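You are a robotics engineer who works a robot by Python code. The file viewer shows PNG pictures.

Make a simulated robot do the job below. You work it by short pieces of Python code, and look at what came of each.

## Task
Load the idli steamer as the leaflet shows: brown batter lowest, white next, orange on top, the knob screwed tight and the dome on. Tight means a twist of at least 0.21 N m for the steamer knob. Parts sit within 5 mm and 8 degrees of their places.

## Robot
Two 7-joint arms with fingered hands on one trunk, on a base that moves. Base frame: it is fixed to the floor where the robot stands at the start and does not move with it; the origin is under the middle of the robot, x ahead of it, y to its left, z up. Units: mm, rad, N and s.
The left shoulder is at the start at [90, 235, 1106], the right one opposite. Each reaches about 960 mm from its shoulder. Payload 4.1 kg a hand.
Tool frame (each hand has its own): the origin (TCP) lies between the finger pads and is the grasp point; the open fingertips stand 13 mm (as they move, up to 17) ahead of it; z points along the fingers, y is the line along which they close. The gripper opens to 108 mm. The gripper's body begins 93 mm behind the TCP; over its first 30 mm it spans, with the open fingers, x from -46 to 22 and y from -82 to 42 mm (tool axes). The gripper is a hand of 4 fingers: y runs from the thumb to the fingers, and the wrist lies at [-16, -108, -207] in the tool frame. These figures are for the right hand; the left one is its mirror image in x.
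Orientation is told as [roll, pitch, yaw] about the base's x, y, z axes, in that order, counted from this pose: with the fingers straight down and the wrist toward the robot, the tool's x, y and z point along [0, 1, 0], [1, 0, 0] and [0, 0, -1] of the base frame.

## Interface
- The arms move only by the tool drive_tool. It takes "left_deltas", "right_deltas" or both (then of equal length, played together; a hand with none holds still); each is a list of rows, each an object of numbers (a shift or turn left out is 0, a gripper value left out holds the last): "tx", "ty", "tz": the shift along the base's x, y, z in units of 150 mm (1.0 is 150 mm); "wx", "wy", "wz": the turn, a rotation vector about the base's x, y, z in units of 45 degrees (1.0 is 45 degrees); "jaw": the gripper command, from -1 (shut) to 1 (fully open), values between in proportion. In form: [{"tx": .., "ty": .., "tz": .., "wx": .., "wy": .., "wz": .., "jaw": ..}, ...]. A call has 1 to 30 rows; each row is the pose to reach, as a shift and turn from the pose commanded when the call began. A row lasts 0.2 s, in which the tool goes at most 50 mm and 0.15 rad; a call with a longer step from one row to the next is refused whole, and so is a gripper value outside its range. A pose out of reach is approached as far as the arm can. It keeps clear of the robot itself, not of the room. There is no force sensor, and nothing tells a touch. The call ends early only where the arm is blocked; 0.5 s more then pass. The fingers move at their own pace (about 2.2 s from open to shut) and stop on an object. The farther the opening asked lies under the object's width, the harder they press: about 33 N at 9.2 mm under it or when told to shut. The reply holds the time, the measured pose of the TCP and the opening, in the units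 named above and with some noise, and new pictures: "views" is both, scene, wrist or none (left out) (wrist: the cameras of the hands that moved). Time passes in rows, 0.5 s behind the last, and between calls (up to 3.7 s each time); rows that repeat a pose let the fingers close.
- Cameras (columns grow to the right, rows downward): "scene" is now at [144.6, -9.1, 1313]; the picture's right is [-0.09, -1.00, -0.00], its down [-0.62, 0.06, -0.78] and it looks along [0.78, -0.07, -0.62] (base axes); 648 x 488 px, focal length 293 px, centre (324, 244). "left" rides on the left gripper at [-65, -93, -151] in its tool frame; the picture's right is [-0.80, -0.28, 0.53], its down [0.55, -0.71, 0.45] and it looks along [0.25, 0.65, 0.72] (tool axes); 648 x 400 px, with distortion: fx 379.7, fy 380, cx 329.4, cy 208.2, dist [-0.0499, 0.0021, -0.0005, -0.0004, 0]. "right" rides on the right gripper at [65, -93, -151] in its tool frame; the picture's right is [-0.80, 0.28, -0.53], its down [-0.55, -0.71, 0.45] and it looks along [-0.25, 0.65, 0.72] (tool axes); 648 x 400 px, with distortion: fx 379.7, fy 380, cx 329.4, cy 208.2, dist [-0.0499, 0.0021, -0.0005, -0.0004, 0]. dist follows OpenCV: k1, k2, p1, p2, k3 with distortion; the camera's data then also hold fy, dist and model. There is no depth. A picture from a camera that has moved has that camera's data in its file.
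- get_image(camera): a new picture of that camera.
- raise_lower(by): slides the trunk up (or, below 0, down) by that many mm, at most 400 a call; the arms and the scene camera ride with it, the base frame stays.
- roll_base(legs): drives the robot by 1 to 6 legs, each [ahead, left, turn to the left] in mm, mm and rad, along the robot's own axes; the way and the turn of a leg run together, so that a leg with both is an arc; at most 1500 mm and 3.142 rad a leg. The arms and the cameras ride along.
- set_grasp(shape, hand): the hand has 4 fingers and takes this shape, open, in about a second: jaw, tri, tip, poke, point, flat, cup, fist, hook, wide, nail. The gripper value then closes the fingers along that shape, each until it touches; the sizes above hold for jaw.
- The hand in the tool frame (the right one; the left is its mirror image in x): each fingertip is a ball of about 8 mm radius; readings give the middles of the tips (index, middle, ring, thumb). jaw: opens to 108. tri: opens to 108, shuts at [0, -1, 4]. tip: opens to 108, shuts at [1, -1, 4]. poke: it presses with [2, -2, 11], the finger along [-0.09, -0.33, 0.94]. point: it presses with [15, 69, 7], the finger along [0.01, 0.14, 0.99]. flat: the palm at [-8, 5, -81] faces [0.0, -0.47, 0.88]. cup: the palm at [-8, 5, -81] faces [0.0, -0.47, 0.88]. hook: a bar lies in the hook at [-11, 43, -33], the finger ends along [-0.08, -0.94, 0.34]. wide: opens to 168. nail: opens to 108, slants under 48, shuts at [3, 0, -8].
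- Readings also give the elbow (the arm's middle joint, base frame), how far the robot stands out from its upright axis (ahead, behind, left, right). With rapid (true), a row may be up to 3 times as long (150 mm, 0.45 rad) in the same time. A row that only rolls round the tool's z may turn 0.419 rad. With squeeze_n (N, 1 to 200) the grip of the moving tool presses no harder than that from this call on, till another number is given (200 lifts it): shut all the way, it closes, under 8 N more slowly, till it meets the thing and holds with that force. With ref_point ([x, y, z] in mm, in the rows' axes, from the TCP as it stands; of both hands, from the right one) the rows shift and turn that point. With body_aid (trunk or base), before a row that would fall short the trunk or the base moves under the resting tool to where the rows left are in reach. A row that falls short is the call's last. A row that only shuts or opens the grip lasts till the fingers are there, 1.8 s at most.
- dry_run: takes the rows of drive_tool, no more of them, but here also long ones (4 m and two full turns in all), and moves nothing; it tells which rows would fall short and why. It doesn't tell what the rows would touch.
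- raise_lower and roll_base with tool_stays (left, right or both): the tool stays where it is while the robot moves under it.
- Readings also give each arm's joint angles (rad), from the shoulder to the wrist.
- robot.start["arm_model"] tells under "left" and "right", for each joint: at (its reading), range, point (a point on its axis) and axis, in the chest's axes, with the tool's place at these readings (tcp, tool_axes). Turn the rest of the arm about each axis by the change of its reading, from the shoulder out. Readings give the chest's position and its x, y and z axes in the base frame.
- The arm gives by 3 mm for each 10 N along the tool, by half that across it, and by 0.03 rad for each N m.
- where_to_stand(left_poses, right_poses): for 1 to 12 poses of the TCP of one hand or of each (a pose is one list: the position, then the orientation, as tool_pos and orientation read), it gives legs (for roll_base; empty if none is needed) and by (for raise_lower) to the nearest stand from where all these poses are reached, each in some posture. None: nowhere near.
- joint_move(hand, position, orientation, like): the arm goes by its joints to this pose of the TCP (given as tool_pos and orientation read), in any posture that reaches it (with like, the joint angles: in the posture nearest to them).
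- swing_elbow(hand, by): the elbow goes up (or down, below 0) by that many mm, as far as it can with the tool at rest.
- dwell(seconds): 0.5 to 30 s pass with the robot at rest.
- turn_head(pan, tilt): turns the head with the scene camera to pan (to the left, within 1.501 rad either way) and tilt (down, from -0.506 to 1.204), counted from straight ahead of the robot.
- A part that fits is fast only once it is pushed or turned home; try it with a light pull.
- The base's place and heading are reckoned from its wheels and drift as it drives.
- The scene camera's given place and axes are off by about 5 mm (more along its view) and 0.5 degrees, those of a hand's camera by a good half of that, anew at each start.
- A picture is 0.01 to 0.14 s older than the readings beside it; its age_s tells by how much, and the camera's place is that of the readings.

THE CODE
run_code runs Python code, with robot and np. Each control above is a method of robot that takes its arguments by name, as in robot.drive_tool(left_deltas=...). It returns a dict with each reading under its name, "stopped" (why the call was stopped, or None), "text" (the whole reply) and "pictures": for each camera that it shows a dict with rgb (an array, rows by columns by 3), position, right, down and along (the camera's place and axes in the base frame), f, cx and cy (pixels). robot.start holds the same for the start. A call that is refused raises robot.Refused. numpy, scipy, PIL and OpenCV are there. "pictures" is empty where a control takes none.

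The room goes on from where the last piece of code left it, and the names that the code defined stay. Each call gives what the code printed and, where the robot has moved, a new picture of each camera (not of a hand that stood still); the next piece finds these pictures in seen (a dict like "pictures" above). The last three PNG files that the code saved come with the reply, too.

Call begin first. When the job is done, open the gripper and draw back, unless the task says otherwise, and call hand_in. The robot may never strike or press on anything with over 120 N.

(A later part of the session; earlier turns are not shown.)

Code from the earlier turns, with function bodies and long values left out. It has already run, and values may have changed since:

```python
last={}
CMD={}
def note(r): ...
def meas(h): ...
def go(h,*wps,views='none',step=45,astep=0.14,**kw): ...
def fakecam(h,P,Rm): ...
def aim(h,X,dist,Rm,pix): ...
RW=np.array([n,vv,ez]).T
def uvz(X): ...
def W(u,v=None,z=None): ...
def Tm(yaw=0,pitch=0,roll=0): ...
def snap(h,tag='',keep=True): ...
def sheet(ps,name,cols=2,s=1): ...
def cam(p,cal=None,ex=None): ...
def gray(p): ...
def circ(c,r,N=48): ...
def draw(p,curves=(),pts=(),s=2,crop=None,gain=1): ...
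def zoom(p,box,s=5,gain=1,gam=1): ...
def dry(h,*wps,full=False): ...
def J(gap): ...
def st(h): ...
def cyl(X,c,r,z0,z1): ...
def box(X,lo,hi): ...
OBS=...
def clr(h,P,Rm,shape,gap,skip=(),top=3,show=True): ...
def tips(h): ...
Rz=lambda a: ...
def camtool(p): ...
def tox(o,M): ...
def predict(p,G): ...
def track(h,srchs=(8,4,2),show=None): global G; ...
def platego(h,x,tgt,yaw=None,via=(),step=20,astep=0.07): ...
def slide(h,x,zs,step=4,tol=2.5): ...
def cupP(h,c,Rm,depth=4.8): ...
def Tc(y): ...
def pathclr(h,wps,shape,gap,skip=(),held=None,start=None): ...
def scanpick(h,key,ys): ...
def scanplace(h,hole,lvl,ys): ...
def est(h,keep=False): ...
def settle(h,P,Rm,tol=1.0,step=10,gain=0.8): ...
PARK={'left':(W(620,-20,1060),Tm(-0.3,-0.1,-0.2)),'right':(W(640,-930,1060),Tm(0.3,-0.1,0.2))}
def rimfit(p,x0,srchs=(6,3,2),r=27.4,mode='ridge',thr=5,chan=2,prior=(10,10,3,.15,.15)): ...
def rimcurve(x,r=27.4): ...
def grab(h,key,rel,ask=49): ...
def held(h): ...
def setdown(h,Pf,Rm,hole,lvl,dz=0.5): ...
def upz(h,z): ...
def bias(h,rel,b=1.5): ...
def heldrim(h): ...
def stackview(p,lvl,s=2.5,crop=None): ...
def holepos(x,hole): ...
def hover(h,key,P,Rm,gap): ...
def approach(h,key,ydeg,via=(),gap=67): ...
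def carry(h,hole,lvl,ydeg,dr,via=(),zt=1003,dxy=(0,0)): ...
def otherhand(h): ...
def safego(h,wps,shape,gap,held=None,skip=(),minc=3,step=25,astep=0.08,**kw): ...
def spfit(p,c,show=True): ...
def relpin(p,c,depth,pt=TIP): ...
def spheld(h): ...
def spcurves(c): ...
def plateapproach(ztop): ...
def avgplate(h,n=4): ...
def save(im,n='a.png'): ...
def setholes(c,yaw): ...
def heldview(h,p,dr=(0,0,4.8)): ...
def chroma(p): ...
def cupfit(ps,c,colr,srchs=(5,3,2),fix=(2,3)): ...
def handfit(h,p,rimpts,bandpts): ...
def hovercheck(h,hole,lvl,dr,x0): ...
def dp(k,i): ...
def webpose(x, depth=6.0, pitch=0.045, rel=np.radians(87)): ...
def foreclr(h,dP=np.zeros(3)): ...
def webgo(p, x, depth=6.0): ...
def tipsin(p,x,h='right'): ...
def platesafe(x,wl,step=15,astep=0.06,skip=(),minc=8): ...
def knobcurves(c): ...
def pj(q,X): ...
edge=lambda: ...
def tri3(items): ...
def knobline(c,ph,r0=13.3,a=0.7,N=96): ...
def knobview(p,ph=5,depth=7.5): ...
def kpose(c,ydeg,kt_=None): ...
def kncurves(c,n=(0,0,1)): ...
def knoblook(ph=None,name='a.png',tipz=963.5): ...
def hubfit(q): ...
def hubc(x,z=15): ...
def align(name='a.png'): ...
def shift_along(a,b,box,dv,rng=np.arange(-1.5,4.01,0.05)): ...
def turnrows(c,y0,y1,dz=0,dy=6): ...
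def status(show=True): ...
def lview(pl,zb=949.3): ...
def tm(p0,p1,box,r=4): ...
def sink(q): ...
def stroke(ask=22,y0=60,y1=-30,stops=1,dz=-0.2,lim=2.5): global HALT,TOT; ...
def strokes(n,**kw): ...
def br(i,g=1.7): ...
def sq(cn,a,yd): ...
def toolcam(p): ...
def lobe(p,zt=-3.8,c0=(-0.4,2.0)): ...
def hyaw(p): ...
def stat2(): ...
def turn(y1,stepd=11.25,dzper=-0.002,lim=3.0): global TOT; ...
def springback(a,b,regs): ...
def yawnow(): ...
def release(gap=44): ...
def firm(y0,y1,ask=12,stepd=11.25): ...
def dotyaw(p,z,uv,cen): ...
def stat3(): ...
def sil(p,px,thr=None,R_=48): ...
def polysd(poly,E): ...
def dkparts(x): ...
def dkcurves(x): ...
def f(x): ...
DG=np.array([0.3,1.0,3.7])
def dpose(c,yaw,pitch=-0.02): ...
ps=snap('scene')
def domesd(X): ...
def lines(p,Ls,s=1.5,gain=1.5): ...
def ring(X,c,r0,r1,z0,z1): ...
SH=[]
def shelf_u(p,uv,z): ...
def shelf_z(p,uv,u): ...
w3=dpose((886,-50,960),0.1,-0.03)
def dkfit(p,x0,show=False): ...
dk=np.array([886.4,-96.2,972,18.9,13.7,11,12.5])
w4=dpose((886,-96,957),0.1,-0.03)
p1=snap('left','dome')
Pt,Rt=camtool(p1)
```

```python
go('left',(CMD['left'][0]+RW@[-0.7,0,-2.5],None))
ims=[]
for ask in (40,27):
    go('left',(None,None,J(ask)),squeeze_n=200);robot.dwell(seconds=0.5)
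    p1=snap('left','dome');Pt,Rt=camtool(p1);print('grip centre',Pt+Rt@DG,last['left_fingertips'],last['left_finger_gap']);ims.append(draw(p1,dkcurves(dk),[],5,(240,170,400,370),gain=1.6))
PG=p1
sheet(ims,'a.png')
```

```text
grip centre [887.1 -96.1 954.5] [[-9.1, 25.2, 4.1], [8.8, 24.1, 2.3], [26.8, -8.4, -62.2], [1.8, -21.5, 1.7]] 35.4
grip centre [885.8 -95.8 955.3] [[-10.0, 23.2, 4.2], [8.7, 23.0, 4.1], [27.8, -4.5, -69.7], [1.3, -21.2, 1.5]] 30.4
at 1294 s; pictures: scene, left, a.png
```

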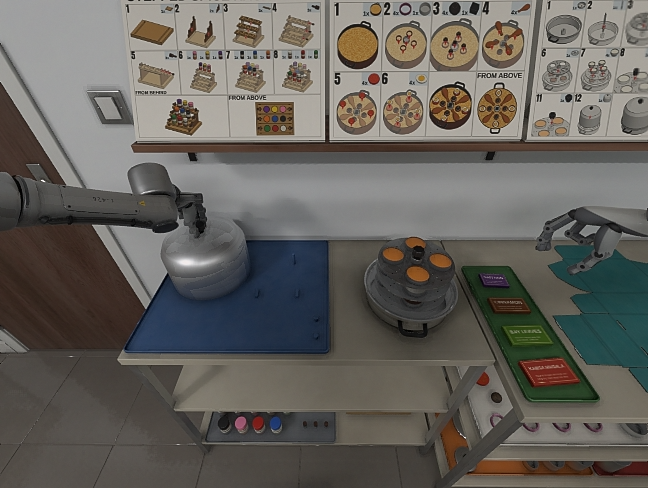

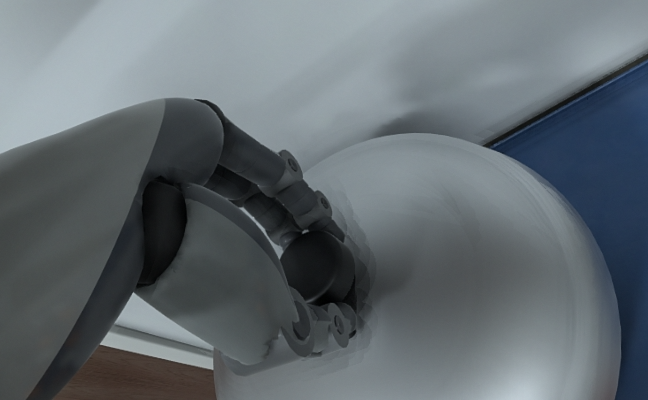

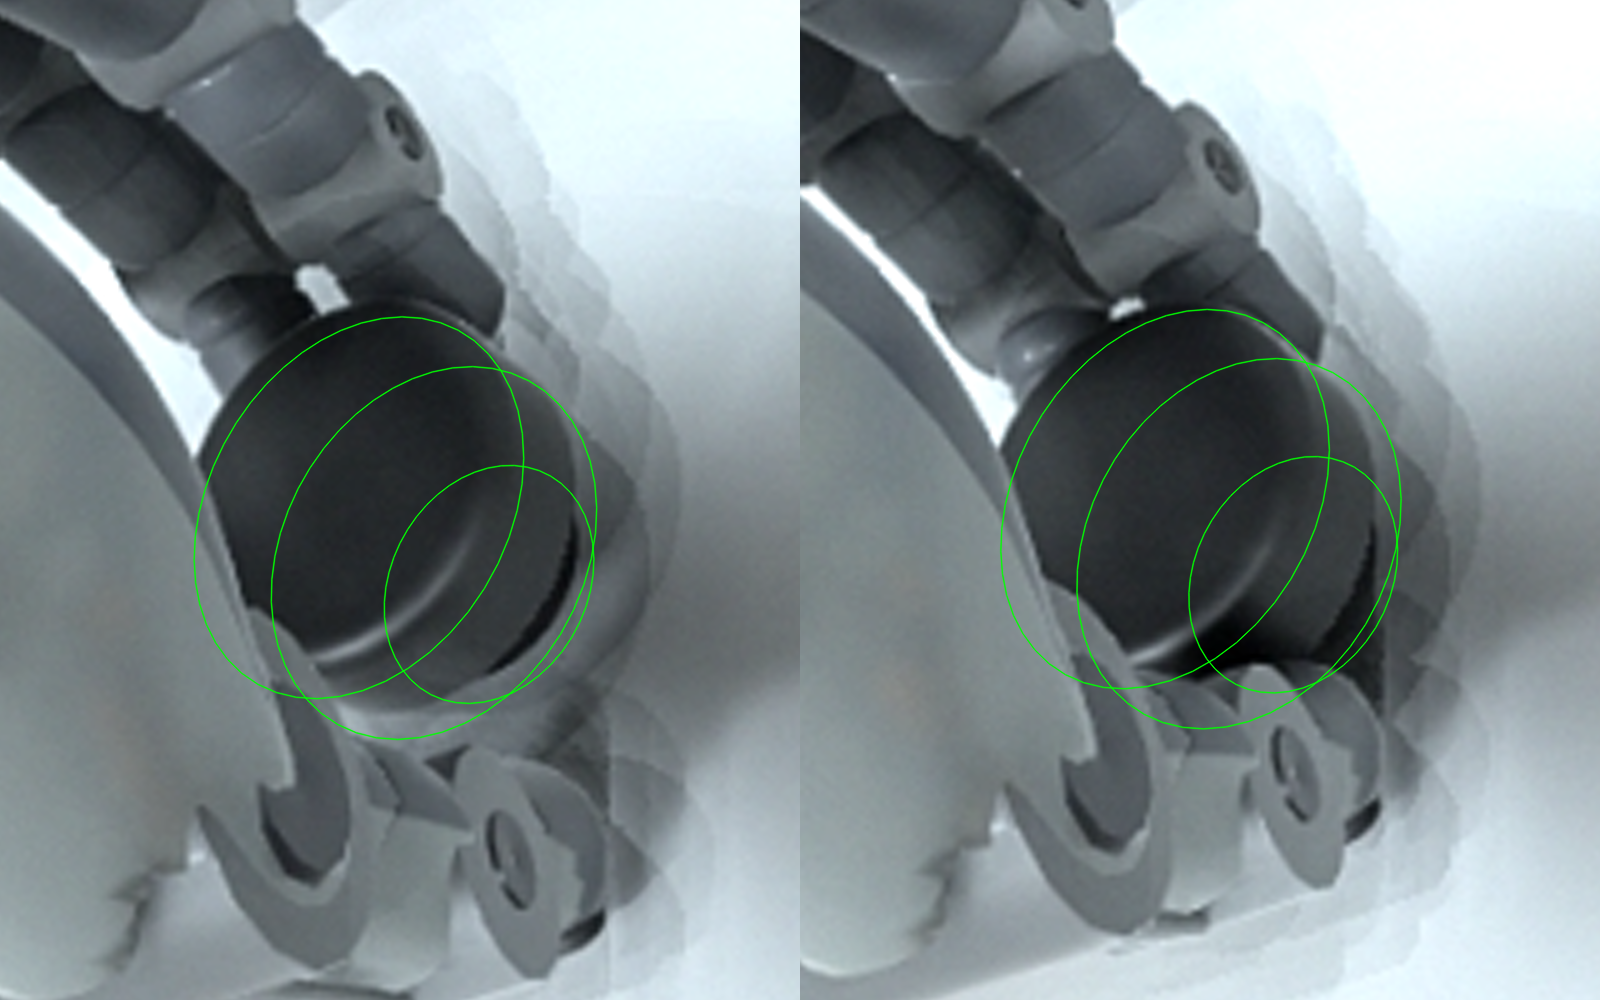

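```python
del OBS['dome']
go('left',(None,None,J(22)));robot.dwell(seconds=0.5);pA=snap('left','dome');print(last['left_fingertips'],last['left_finger_gap'])
go('left',(CMD['left'][0]+RW@[-3,0,12],None),step=3);pB=snap('left','dome');sB=snap('scene');print(last['left_fingertips'],last['left_finger_gap']);st('left')
note(robot.dwell(seconds=6));pC=snap('left','dome');sC=snap('scene');print(last['left_fingertips'],last['left_finger_gap'])
sheet([zoom(q,(200,110,640,400),2,gain=1.4) for q in (PG,pA,pB,pC)],'a.png')
sheet([zoom(q,(150,190,270,310),6,gain=1.4) for q in (ps,sC)],'b.png')
print(tm(pB,pC,(300,235,350,305)),tm(pA,pB,(300,235,350,305)))
```

```text
[[-8.9, 22.1, 4.5], [9.3, 22.1, 4.5], [27.0, -5.0, -70.0], [0.8, -20.7, 2.3]] 27.3
[[-10.0, 22.5, 4.1], [9.9, 21.9, 4.2], [27.5, -4.9, -70.9], [1.1, -21.5, 2.4]] 27.4
left uvz [882.5 -94.6 972.1] err [1.2 1.8 1.9] rot [-0.   0.2 -0.1] gap 27.4 q [1.54, 1.07, -1.94, 1.46, 1.08, -0.59, 1.25] elb [ 462.   16. 1310.]
[[-8.6, 21.6, 3.9], [8.7, 21.8, 4.3], [27.5, -4.9, -70.9], [1.1, -21.5, 2.4]] 27.6
(array([0.2, 0.9]), 0.9858119487762451) (array([0. , 1.1]), 0.981938898563385)
at 1303 s; pictures: scene, left, a.png, b.png
```

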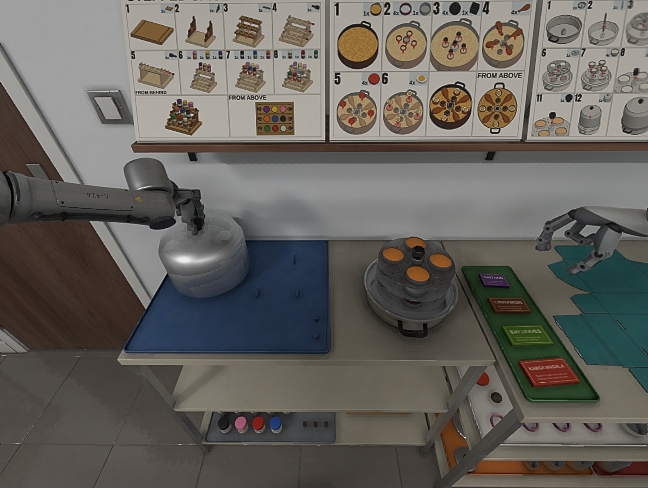

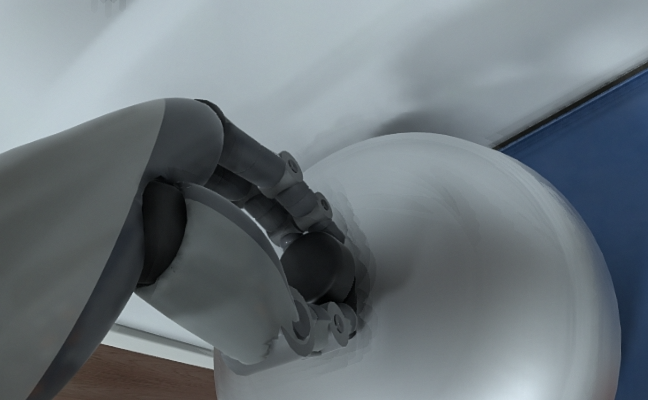

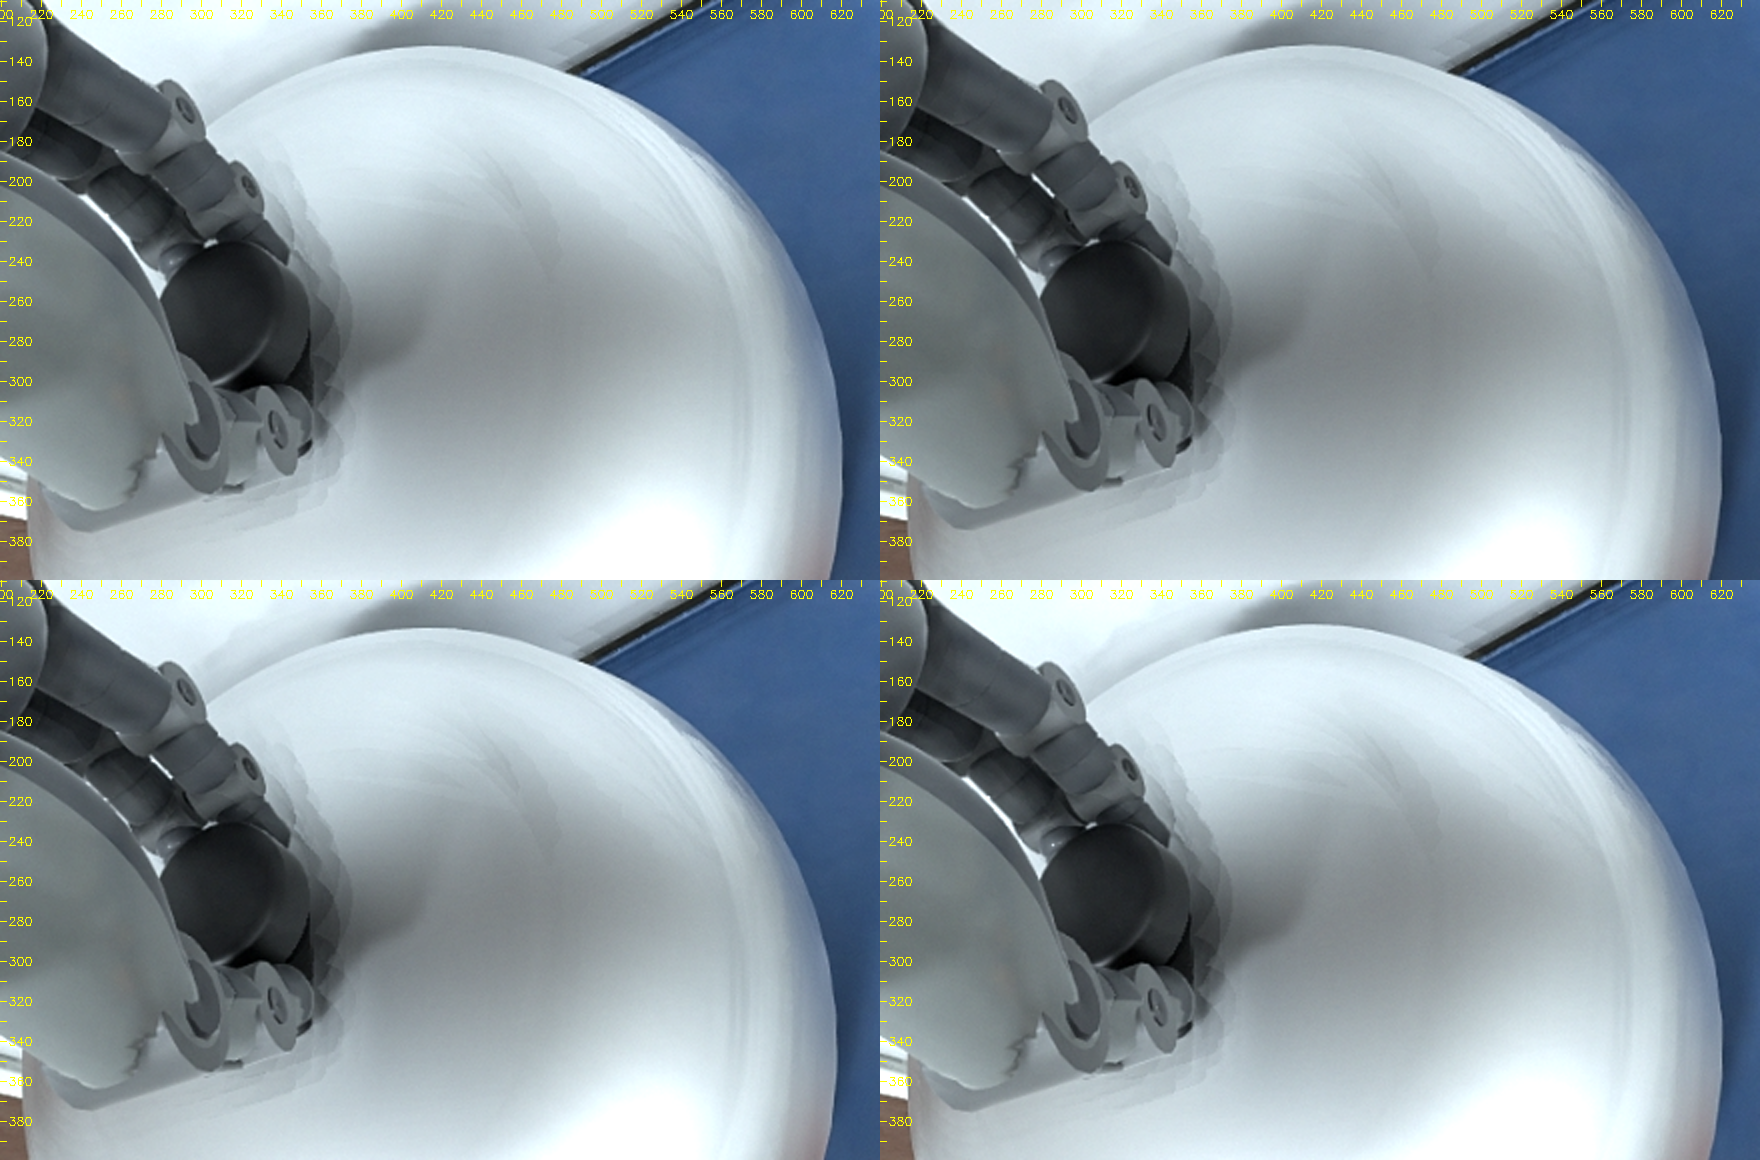

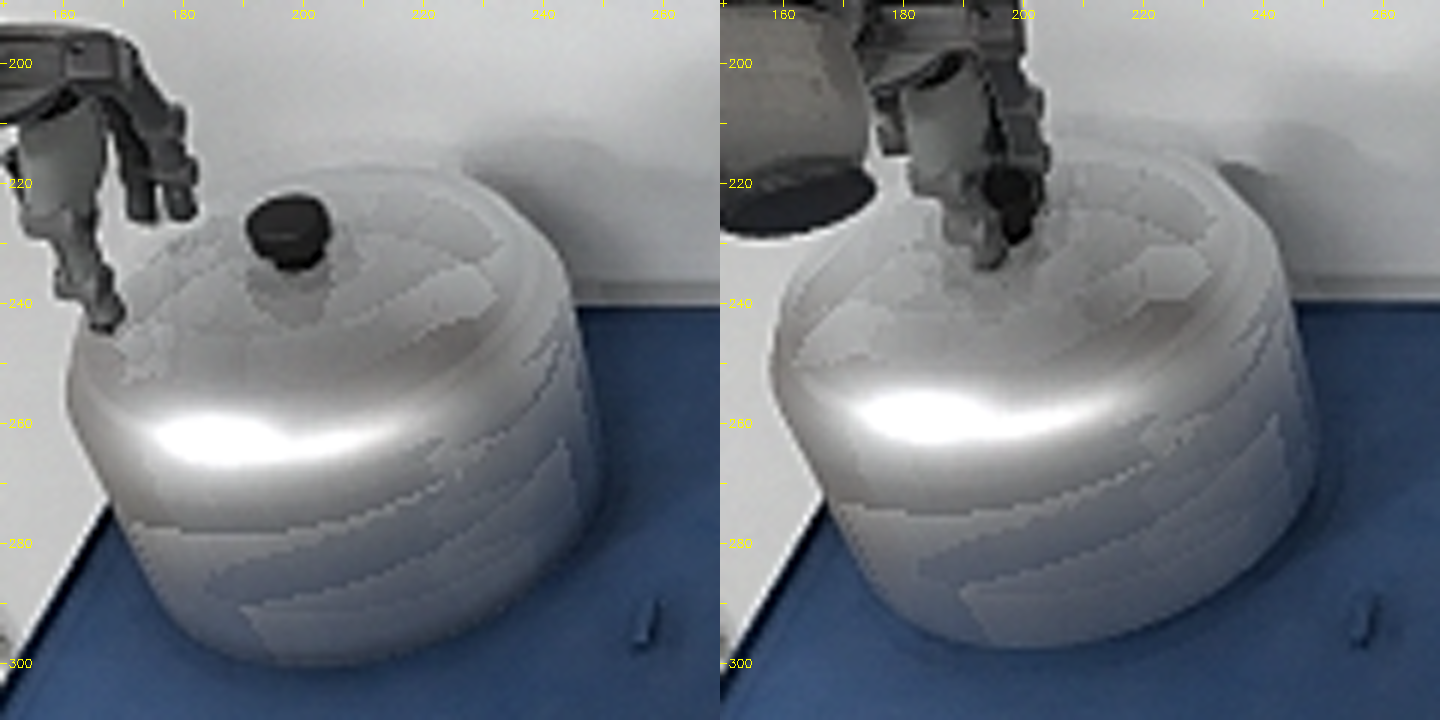

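```python
prev=pC
for k in range(4):
    note(robot.dwell(seconds=5));q=snap('left','dome')
    print(tm(pC,q,(300,235,350,305)),tm(pC,q,(560,200,630,300))[0],tm(pC,q,(380,122,480,150))[0],tm(pC,q,(325,305,360,345))[0],last['left_fingertips'],last['left_finger_gap'])
pD=q
sheet([zoom(q,(250,190,400,360),5,gain=2) for q in (pA,pD)],'a.png')
```

```text
(array([0.4, 0.2]), 0.9884786009788513) [-0.4  1.5] [-0.6  0.9] [0.1 0.4] [[-10.0, 20.9, 4.1], [8.8, 21.4, 4.3], [27.5, -4.9, -70.9], [0.7, -22.2, 3.0]] 27.3
(array([0.4, 0.2]), 0.9887655377388) [-0.5  1.2] [-0.6  0.9] [0.1 0.4] [[-10.0, 20.9, 4.1], [8.8, 21.4, 4.3], [27.5, -4.9, -70.9], [1.1, -21.4, 3.3]] 27.2
(array([0. , 0.1]), 0.9943557381629944) [-0.4  1. ] [-0.5  0.8] [0.  0.1] [[-9.0, 21.9, 4.4], [8.8, 21.4, 4.3], [27.5, -4.9, -70.9], [1.1, -21.4, 3.3]] 27.4
(array([-0.2, -0.1]), 0.9903905391693115) [-1.2  2. ] [-1.1  1.9] [-0.1 -0.1] [[-9.0, 21.9, 4.4], [8.6, 22.3, 4.7], [27.5, -4.9, -70.9], [1.0, -20.7, 2.1]] 27.4
at 1323 s; pictures: scene, a.png
```

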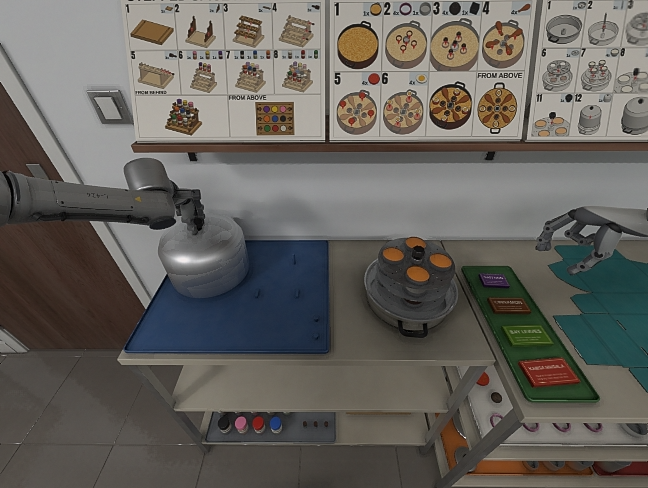

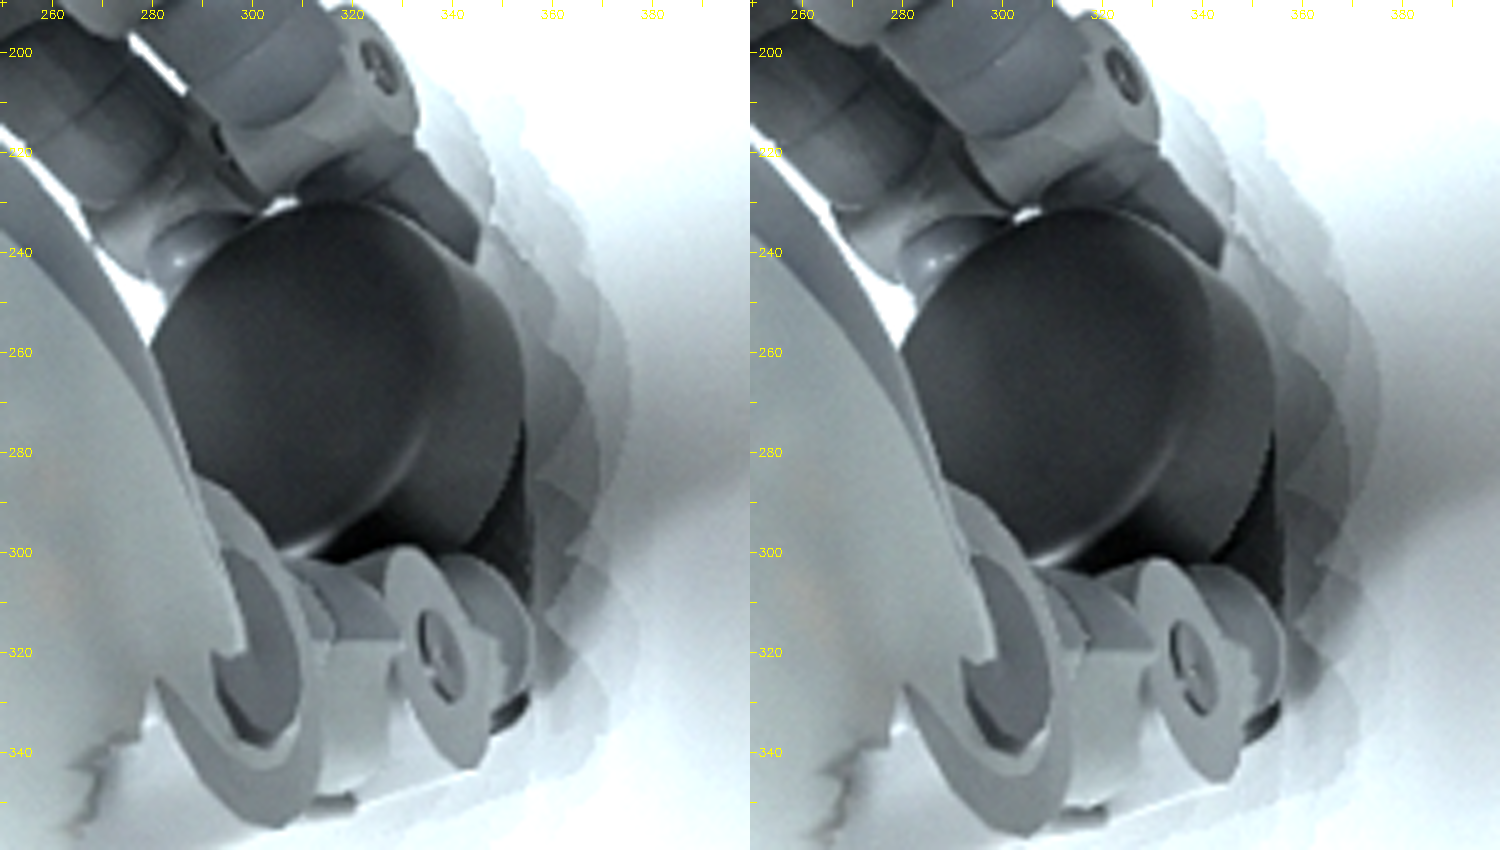

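```python
P,Rm=CMD['left']
# dome pose in hand: knob top at table (886.4-3+1.5,-96.2,972+12+1) now
DTOP=np.array([884.9,-96.2,985.0]);DH=186.5
def domepts(rimc,n=(0,0,1),N=40):
    n=np.array(n,float);a=np.cross(n,[0,1,0]);a/=np.linalg.norm(a);b=np.cross(n,a);t=np.linspace(0,2*np.pi,N,endpoint=False);o=[]
    for r,h in [(119,2),(119,25),(119,50),(119,75),(119,100),(113,122),(100,138),(70,149),(35,157)]: o.append(np.array(rimc)+n*h+r*(np.outer(np.cos(t),a)+np.outer(np.sin(t),b)))
    return np.vstack(o)
X=domepts(DTOP-[0,0,DH]);HELD=np.c_[(np.array([W(x) for x in X])-P)@Rm,np.full(len(X),2.5)]
RIMT=Rm.T@(W(DTOP-[0,0,DH])-P);print(RIMT)
def rimpose(c,yaw,pitch=-0.03,roll=0):
    Rm=Tm(yaw,pitch,roll);return W(c)-Rm@RIMT,Rm
w=[rimpose((840,-96,802),0.1),rimpose((780,-96,825),0.1),rimpose((730,-110,860),0.05)]
safego('left',w,'tri',28,held=HELD,minc=3,step=10,astep=0.04)
q=snap('left','dome');print(tm(pC,q,(300,235,350,305)),last['left_fingertips'],last['left_finger_gap'])
```

```text
[ -0.2  -1.5 171.7]
path clr [('floor', 13.2), ('shelf', 18.8), ('wall', 27.6)]
every row is in reach
(array([0.1, 0. ]), 0.9282821416854858) [[-9.8, 20.8, 3.6], [8.8, 21.4, 4.2], [27.5, -4.9, -70.9], [0.7, -20.9, 2.9]] 27.0
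at 1327 s; pictures: scene, left
```

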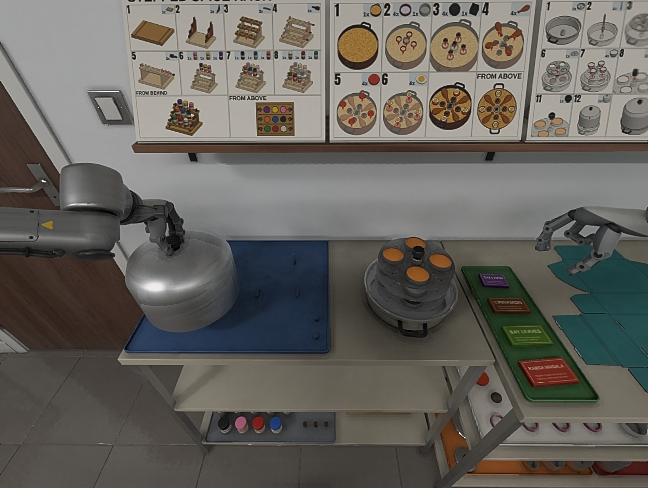

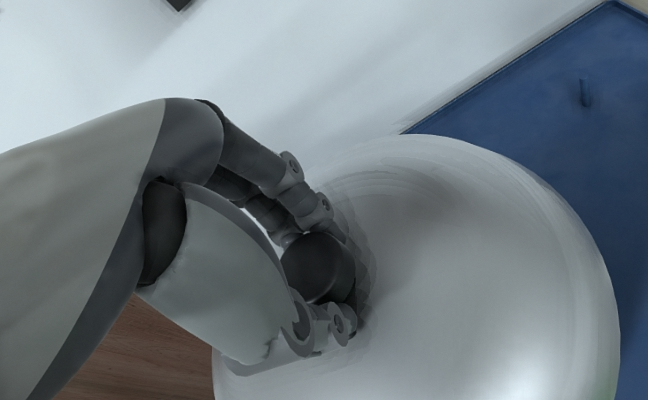

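```python
w=[rimpose((705,-400,862),-0.5),rimpose((700,-400,994),-0.5)]
safego('left',w,'tri',28,held=HELD,minc=10,step=14,astep=0.04)
note(robot.dwell(seconds=1.5))
q=snap('left','dome');print(tm(pC,q,(300,235,350,305)),last['left_fingertips'],last['left_finger_gap']);st('left');foreclr('left')
r1=snap('right','dome');s1=snap('scene')
def dcurves(rimc,n=(0,0,1),r=120.5):
    n=np.array(n,float);n/=np.linalg.norm(n);a=np.cross(n,[0,1,0]);a/=np.linalg.norm(a);b=np.cross(n,a);t=np.linspace(0,2*np.pi,120,endpoint=False)
    return [np.array(rimc)+n*h+r*(np.outer(np.cos(t),a)+np.outer(np.sin(t),b)) for h in (0,104)]
def rimnow(): P,Rm=meas('left');return uvz(P+Rm@RIMT)
print(rimnow());sheet([draw(p,dcurves(rimnow()),[],1.5,gain=1.4) for p in (r1,s1)],'a.png')
```

```text
path clr [('pot', 59.7), ('floor', 74.1), ('shelf', 74.9)]
every row is in reach
(array([-0.1,  0.4]), 0.8693610429763794) [[-9.8, 20.8, 3.6], [8.8, 21.4, 4.2], [27.5, -4.9, -70.9], [1.0, -21.4, 2.1]] 27.8
left uvz [ 696.8 -397.2 1167.3] err [-0.   0.9  1.6] rot [-0.1 -0.  -0. ] gap 27.8 q [1.99, 1.06, -1.8, 2.14, 1.25, -0.81, 1.22] elb [ 440.  -33. 1447.]
forearm axis [ 604. -328. 1371.] [ 440.  -33. 1447.] [('shelf', 228.8), ('wall', 420.8), ('p3', 538.0), ('c2L', 542.1)]
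[ 700.1 -399.4  995.6]
at 1337 s; pictures: scene, left, a.png
```

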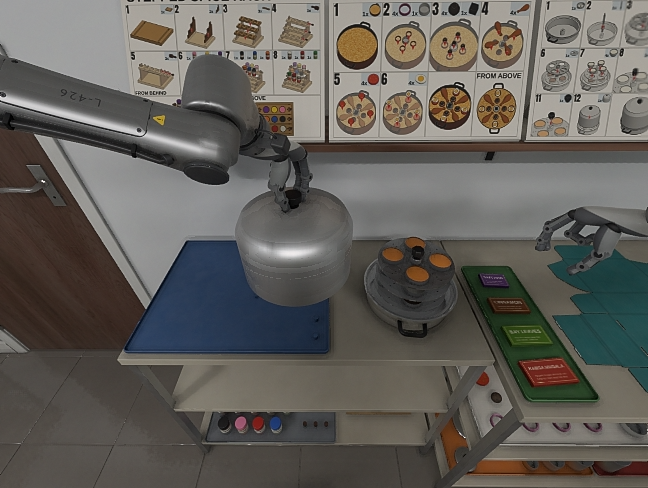

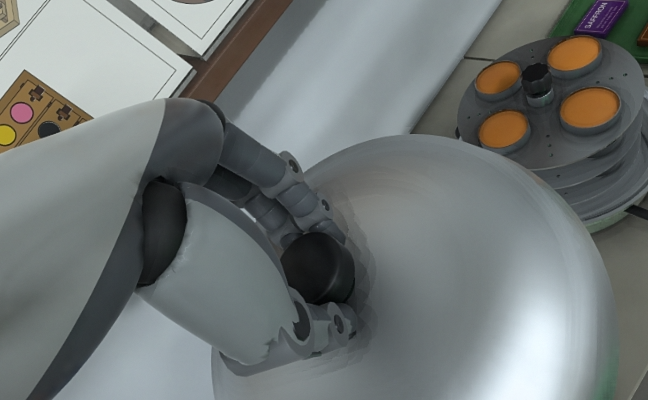

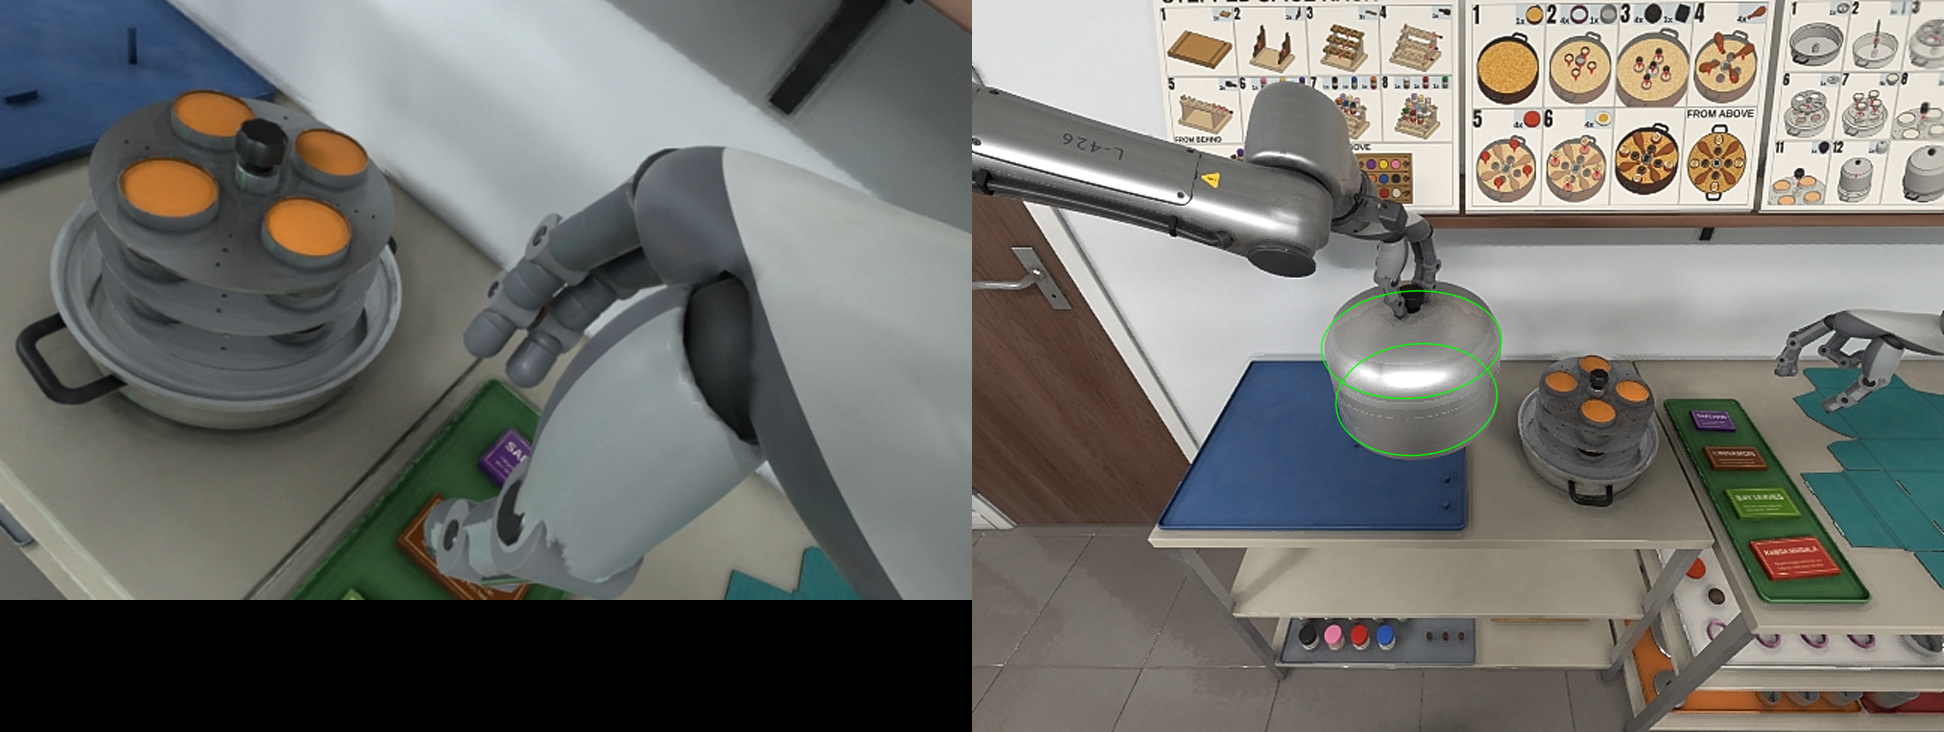

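```python
OBS['domez']=lambda X:cyl(X,(750,-700),150,835,1160)
for yaw,pit,d in [(1.25,-0.62,430),(1.0,-0.62,430),(0.7,-0.62,430),(0.1,-0.62,450),(-0.2,-0.62,450)]:
    Rm=Tm(yaw,pit);P=aim('right',W(775,-700,915),d,Rm,(160,195));print(yaw,uvz(P),uvz(fakecam('right',P,Rm)['position']),end=' ');clr('right',P,Rm,'tri',50);dry('right',(P,Rm))
```

```text
1.25 [ 813.8 -949.8 1023.8] [  700.1 -1084.9  1091.6] [('shelf', 38.5), ('domez', 70.5), ('p3', 156.2)]
right hand would fall short: row 1 (row 1: the arm is stretched; short by 25.0 mm and 0.14 rad; no clear posture reaches the last pose from here; it does with the base 71.0 mm ahead and -71.0 to the left; it does with the tool turned by [-0.017, -0.419, -0.297] rad about the base axes; with body_aid the robot looks for a place from which the rows are in reach)
1.0 [ 750.8 -951.6 1023.8] [  607.2 -1054.4  1091.6] [('domez', 64.3), ('shelf', 100.5), ('p3', 156.2)]
every row is in reach
0.7 [ 677.5 -933.3 1023.8] [ 510.  -989.  1091.6] [('domez', 56.9), ('p3', 156.2), ('c2R', 157.9)]
every row is in reach
0.1 [ 545.1 -841.6 1032. ] [ 375.4 -793.  1099.8] [('domez', 61.2), ('p3', 174.5), ('c2N', 191.7)]
every row is in reach
-0.2 [ 513.5 -767.3 1032. ] [ 365.7 -670.7 1099.8] [('domez', 57.9), ('p3', 174.5), ('c2N', 181.6)]
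right hand would fall short: row 1 (row 1: joint 4 at its end (1 is at the shoulder); short by 72.0 mm and 0.279 rad; the last pose is in reach with the trunk moved by 100.0 mm; with body_aid the robot looks for a place from which the rows are in reach)
at 1337 s; pictures: scene
```

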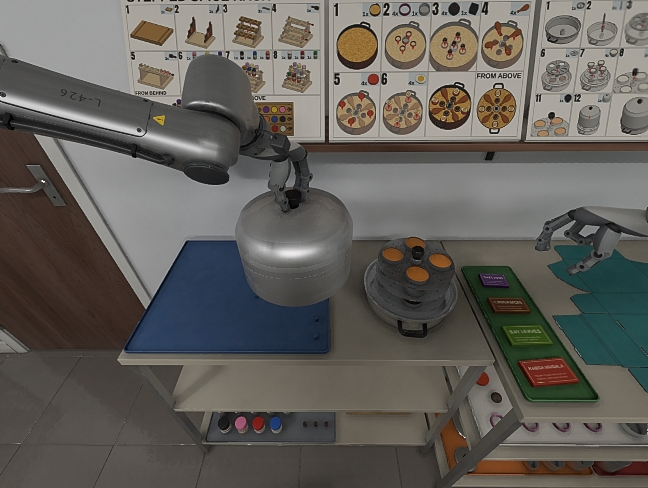

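```python
def rview(yaw,pit,d,z=915,px=(160,195)):
    Rm=Tm(yaw,pit);return aim('right',W(775,-700,z),d,Rm,px),Rm
VA=rview(1.0,-0.62,430);VB=rview(0.1,-0.62,450)
safego('right',[VA],'tri',50,minc=25);st('right');foreclr('right')
r1=snap('right','dome');print(last['left_fingertips'],last['left_finger_gap'])
POTC=[circ([775,-700,844.8],128.7),circ([775,-700,844.8],122.5)]
save(draw(r1,dcurves(rimnow())+POTC,[],2.5,gain=1.4))
```

```text
path clr [('domez', 59.3), ('shelf', 100.5), ('p3', 156.2)]
every row is in reach
right uvz [ 754.3 -951.8 1026.9] err [ 3.5 -0.1  3.1] rot [ 0.4  0.3 -0.1] gap 49.2 q [0.61, 1.14, -0.19, 1.1, 2.27, -1.27, -1.23] elb [  326. -1021.  1138.]
forearm axis [  655. -1136.  1132.] [  326. -1021.  1138.] [('shelf', 190.9), ('domez', 292.9), ('floor', 346.4), ('wall', 369.5)]
[[-9.8, 20.8, 3.6], [8.8, 21.4, 4.2], [27.5, -4.9, -70.9], [1.0, -21.4, 2.1]] 27.8
at 1340 s; pictures: scene, right, a.png
```

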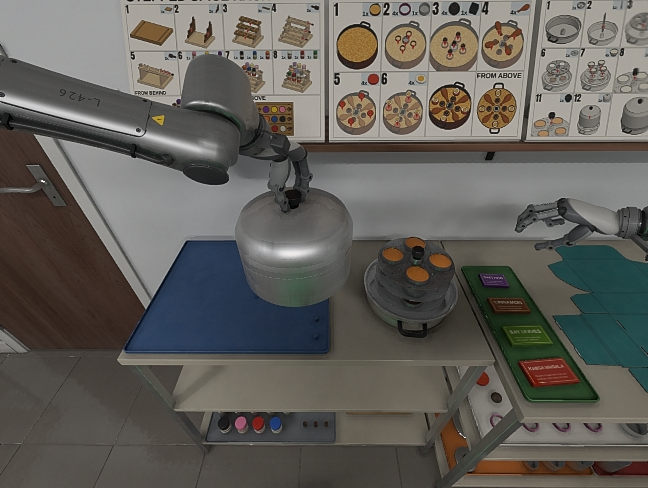

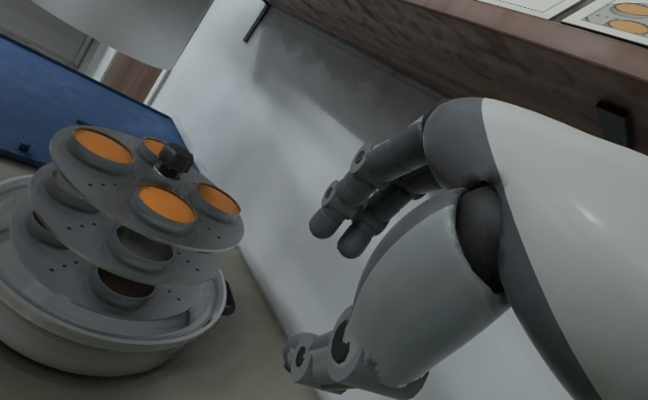

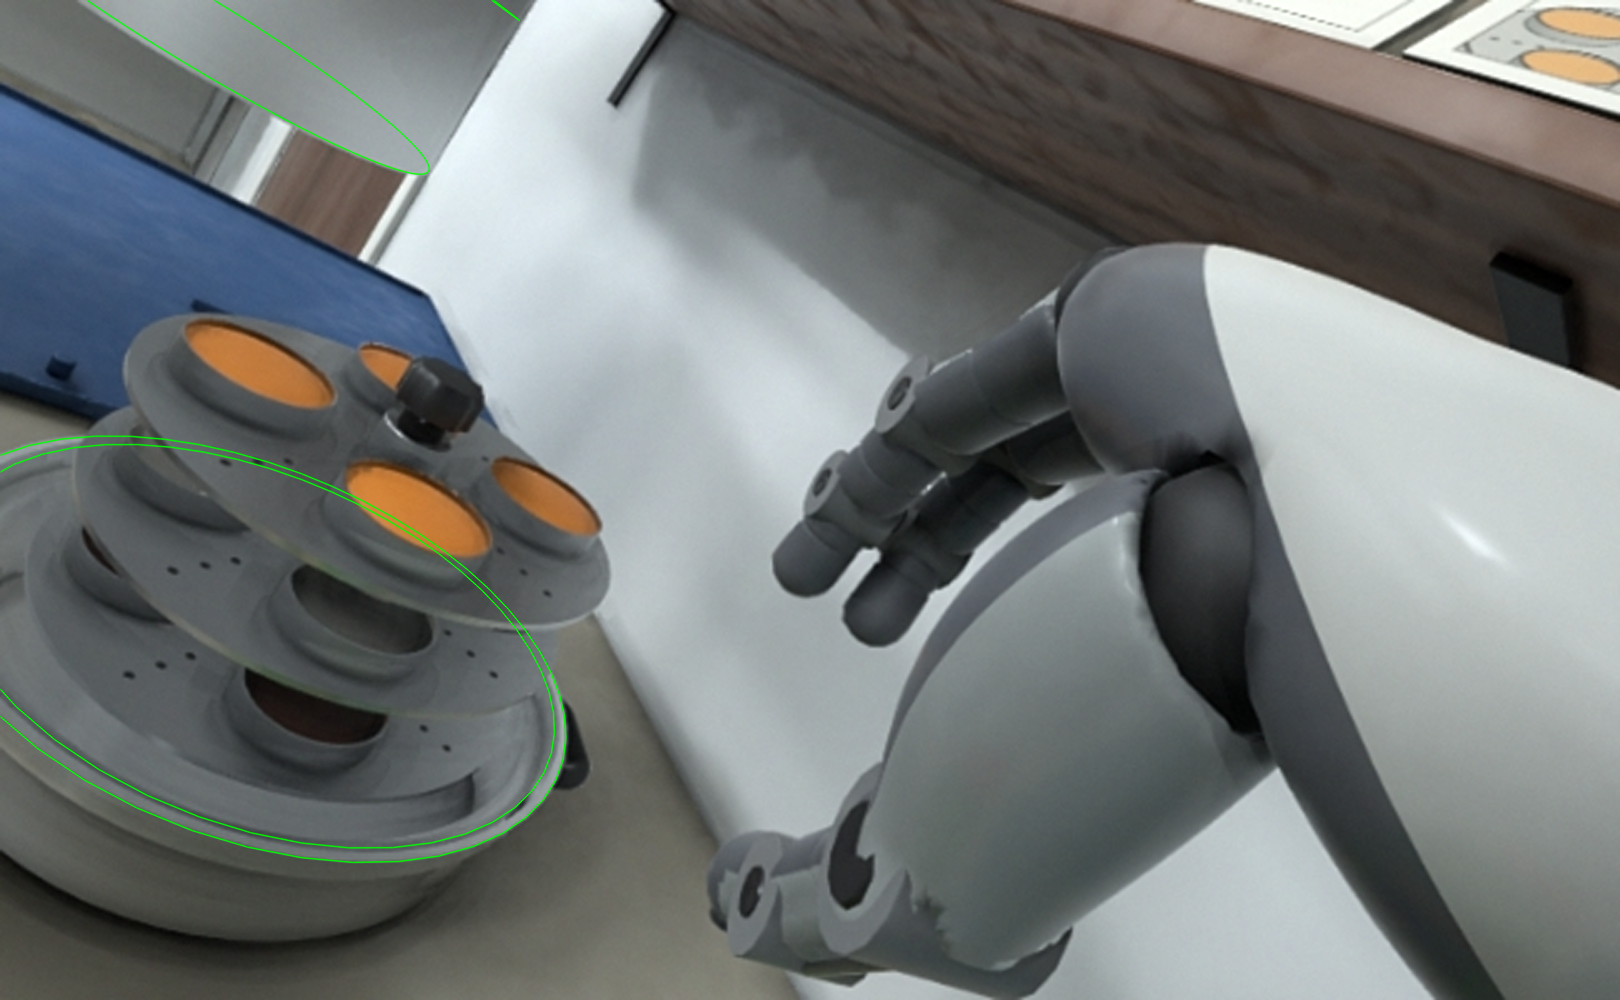

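```python
VA=rview(1.0,-0.62,480,z=860,px=(170,215))
safego('right',[VA],'tri',50,minc=25)
del OBS['domez']
w=[rimpose((722,-700,993),-0.6)]
safego('left',w,'tri',28,held=HELD,minc=10,step=14,astep=0.04);note(robot.dwell(seconds=1.5))
q=snap('left','dome');print(tm(pC,q,(300,235,350,305)),last['left_fingertips'],last['left_finger_gap']);st('left');foreclr('left')
r1=snap('right','dome');s1=snap('scene');print(rimnow())
sheet([draw(r1,dcurves(rimnow())+POTC,[],2.4,(0,0,400,400),gain=1.4),draw(s1,dcurves(rimnow())+POTC,[],4,(320,130,520,360),gain=1.4)],'a.png')
```

```text
path clr [('domez', 69.4), ('shelf', 108.4), ('p3', 157.9)]
every row is in reach
path clr [('knob', 18.8), ('rod', 29.0), ('p3', 46.3)]
every row is in reach
(array([0.1, 0.4]), 0.8056089282035828) [[-9.8, 20.8, 3.6], [8.8, 21.4, 4.2], [27.5, -4.9, -70.9], [0.7, -20.0, 2.9]] 27.1
left uvz [ 720.  -696.4 1164.9] err [0.9 1.4 0.2] rot [-0.4  0.1 -0.4] gap 27.1 q [2.05, 0.34, -1.67, 1.51, 1.43, -0.85, 1.18] elb [ 506. -296. 1428.]
forearm axis [ 636. -617. 1368.] [ 506. -296. 1428.] [('shelf', 197.5), ('wall', 389.5), ('knob', 421.1), ('c2N', 432.8)]
[ 722.7 -699.8  993.2]
at 1348 s; pictures: scene, right, left, a.png
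```

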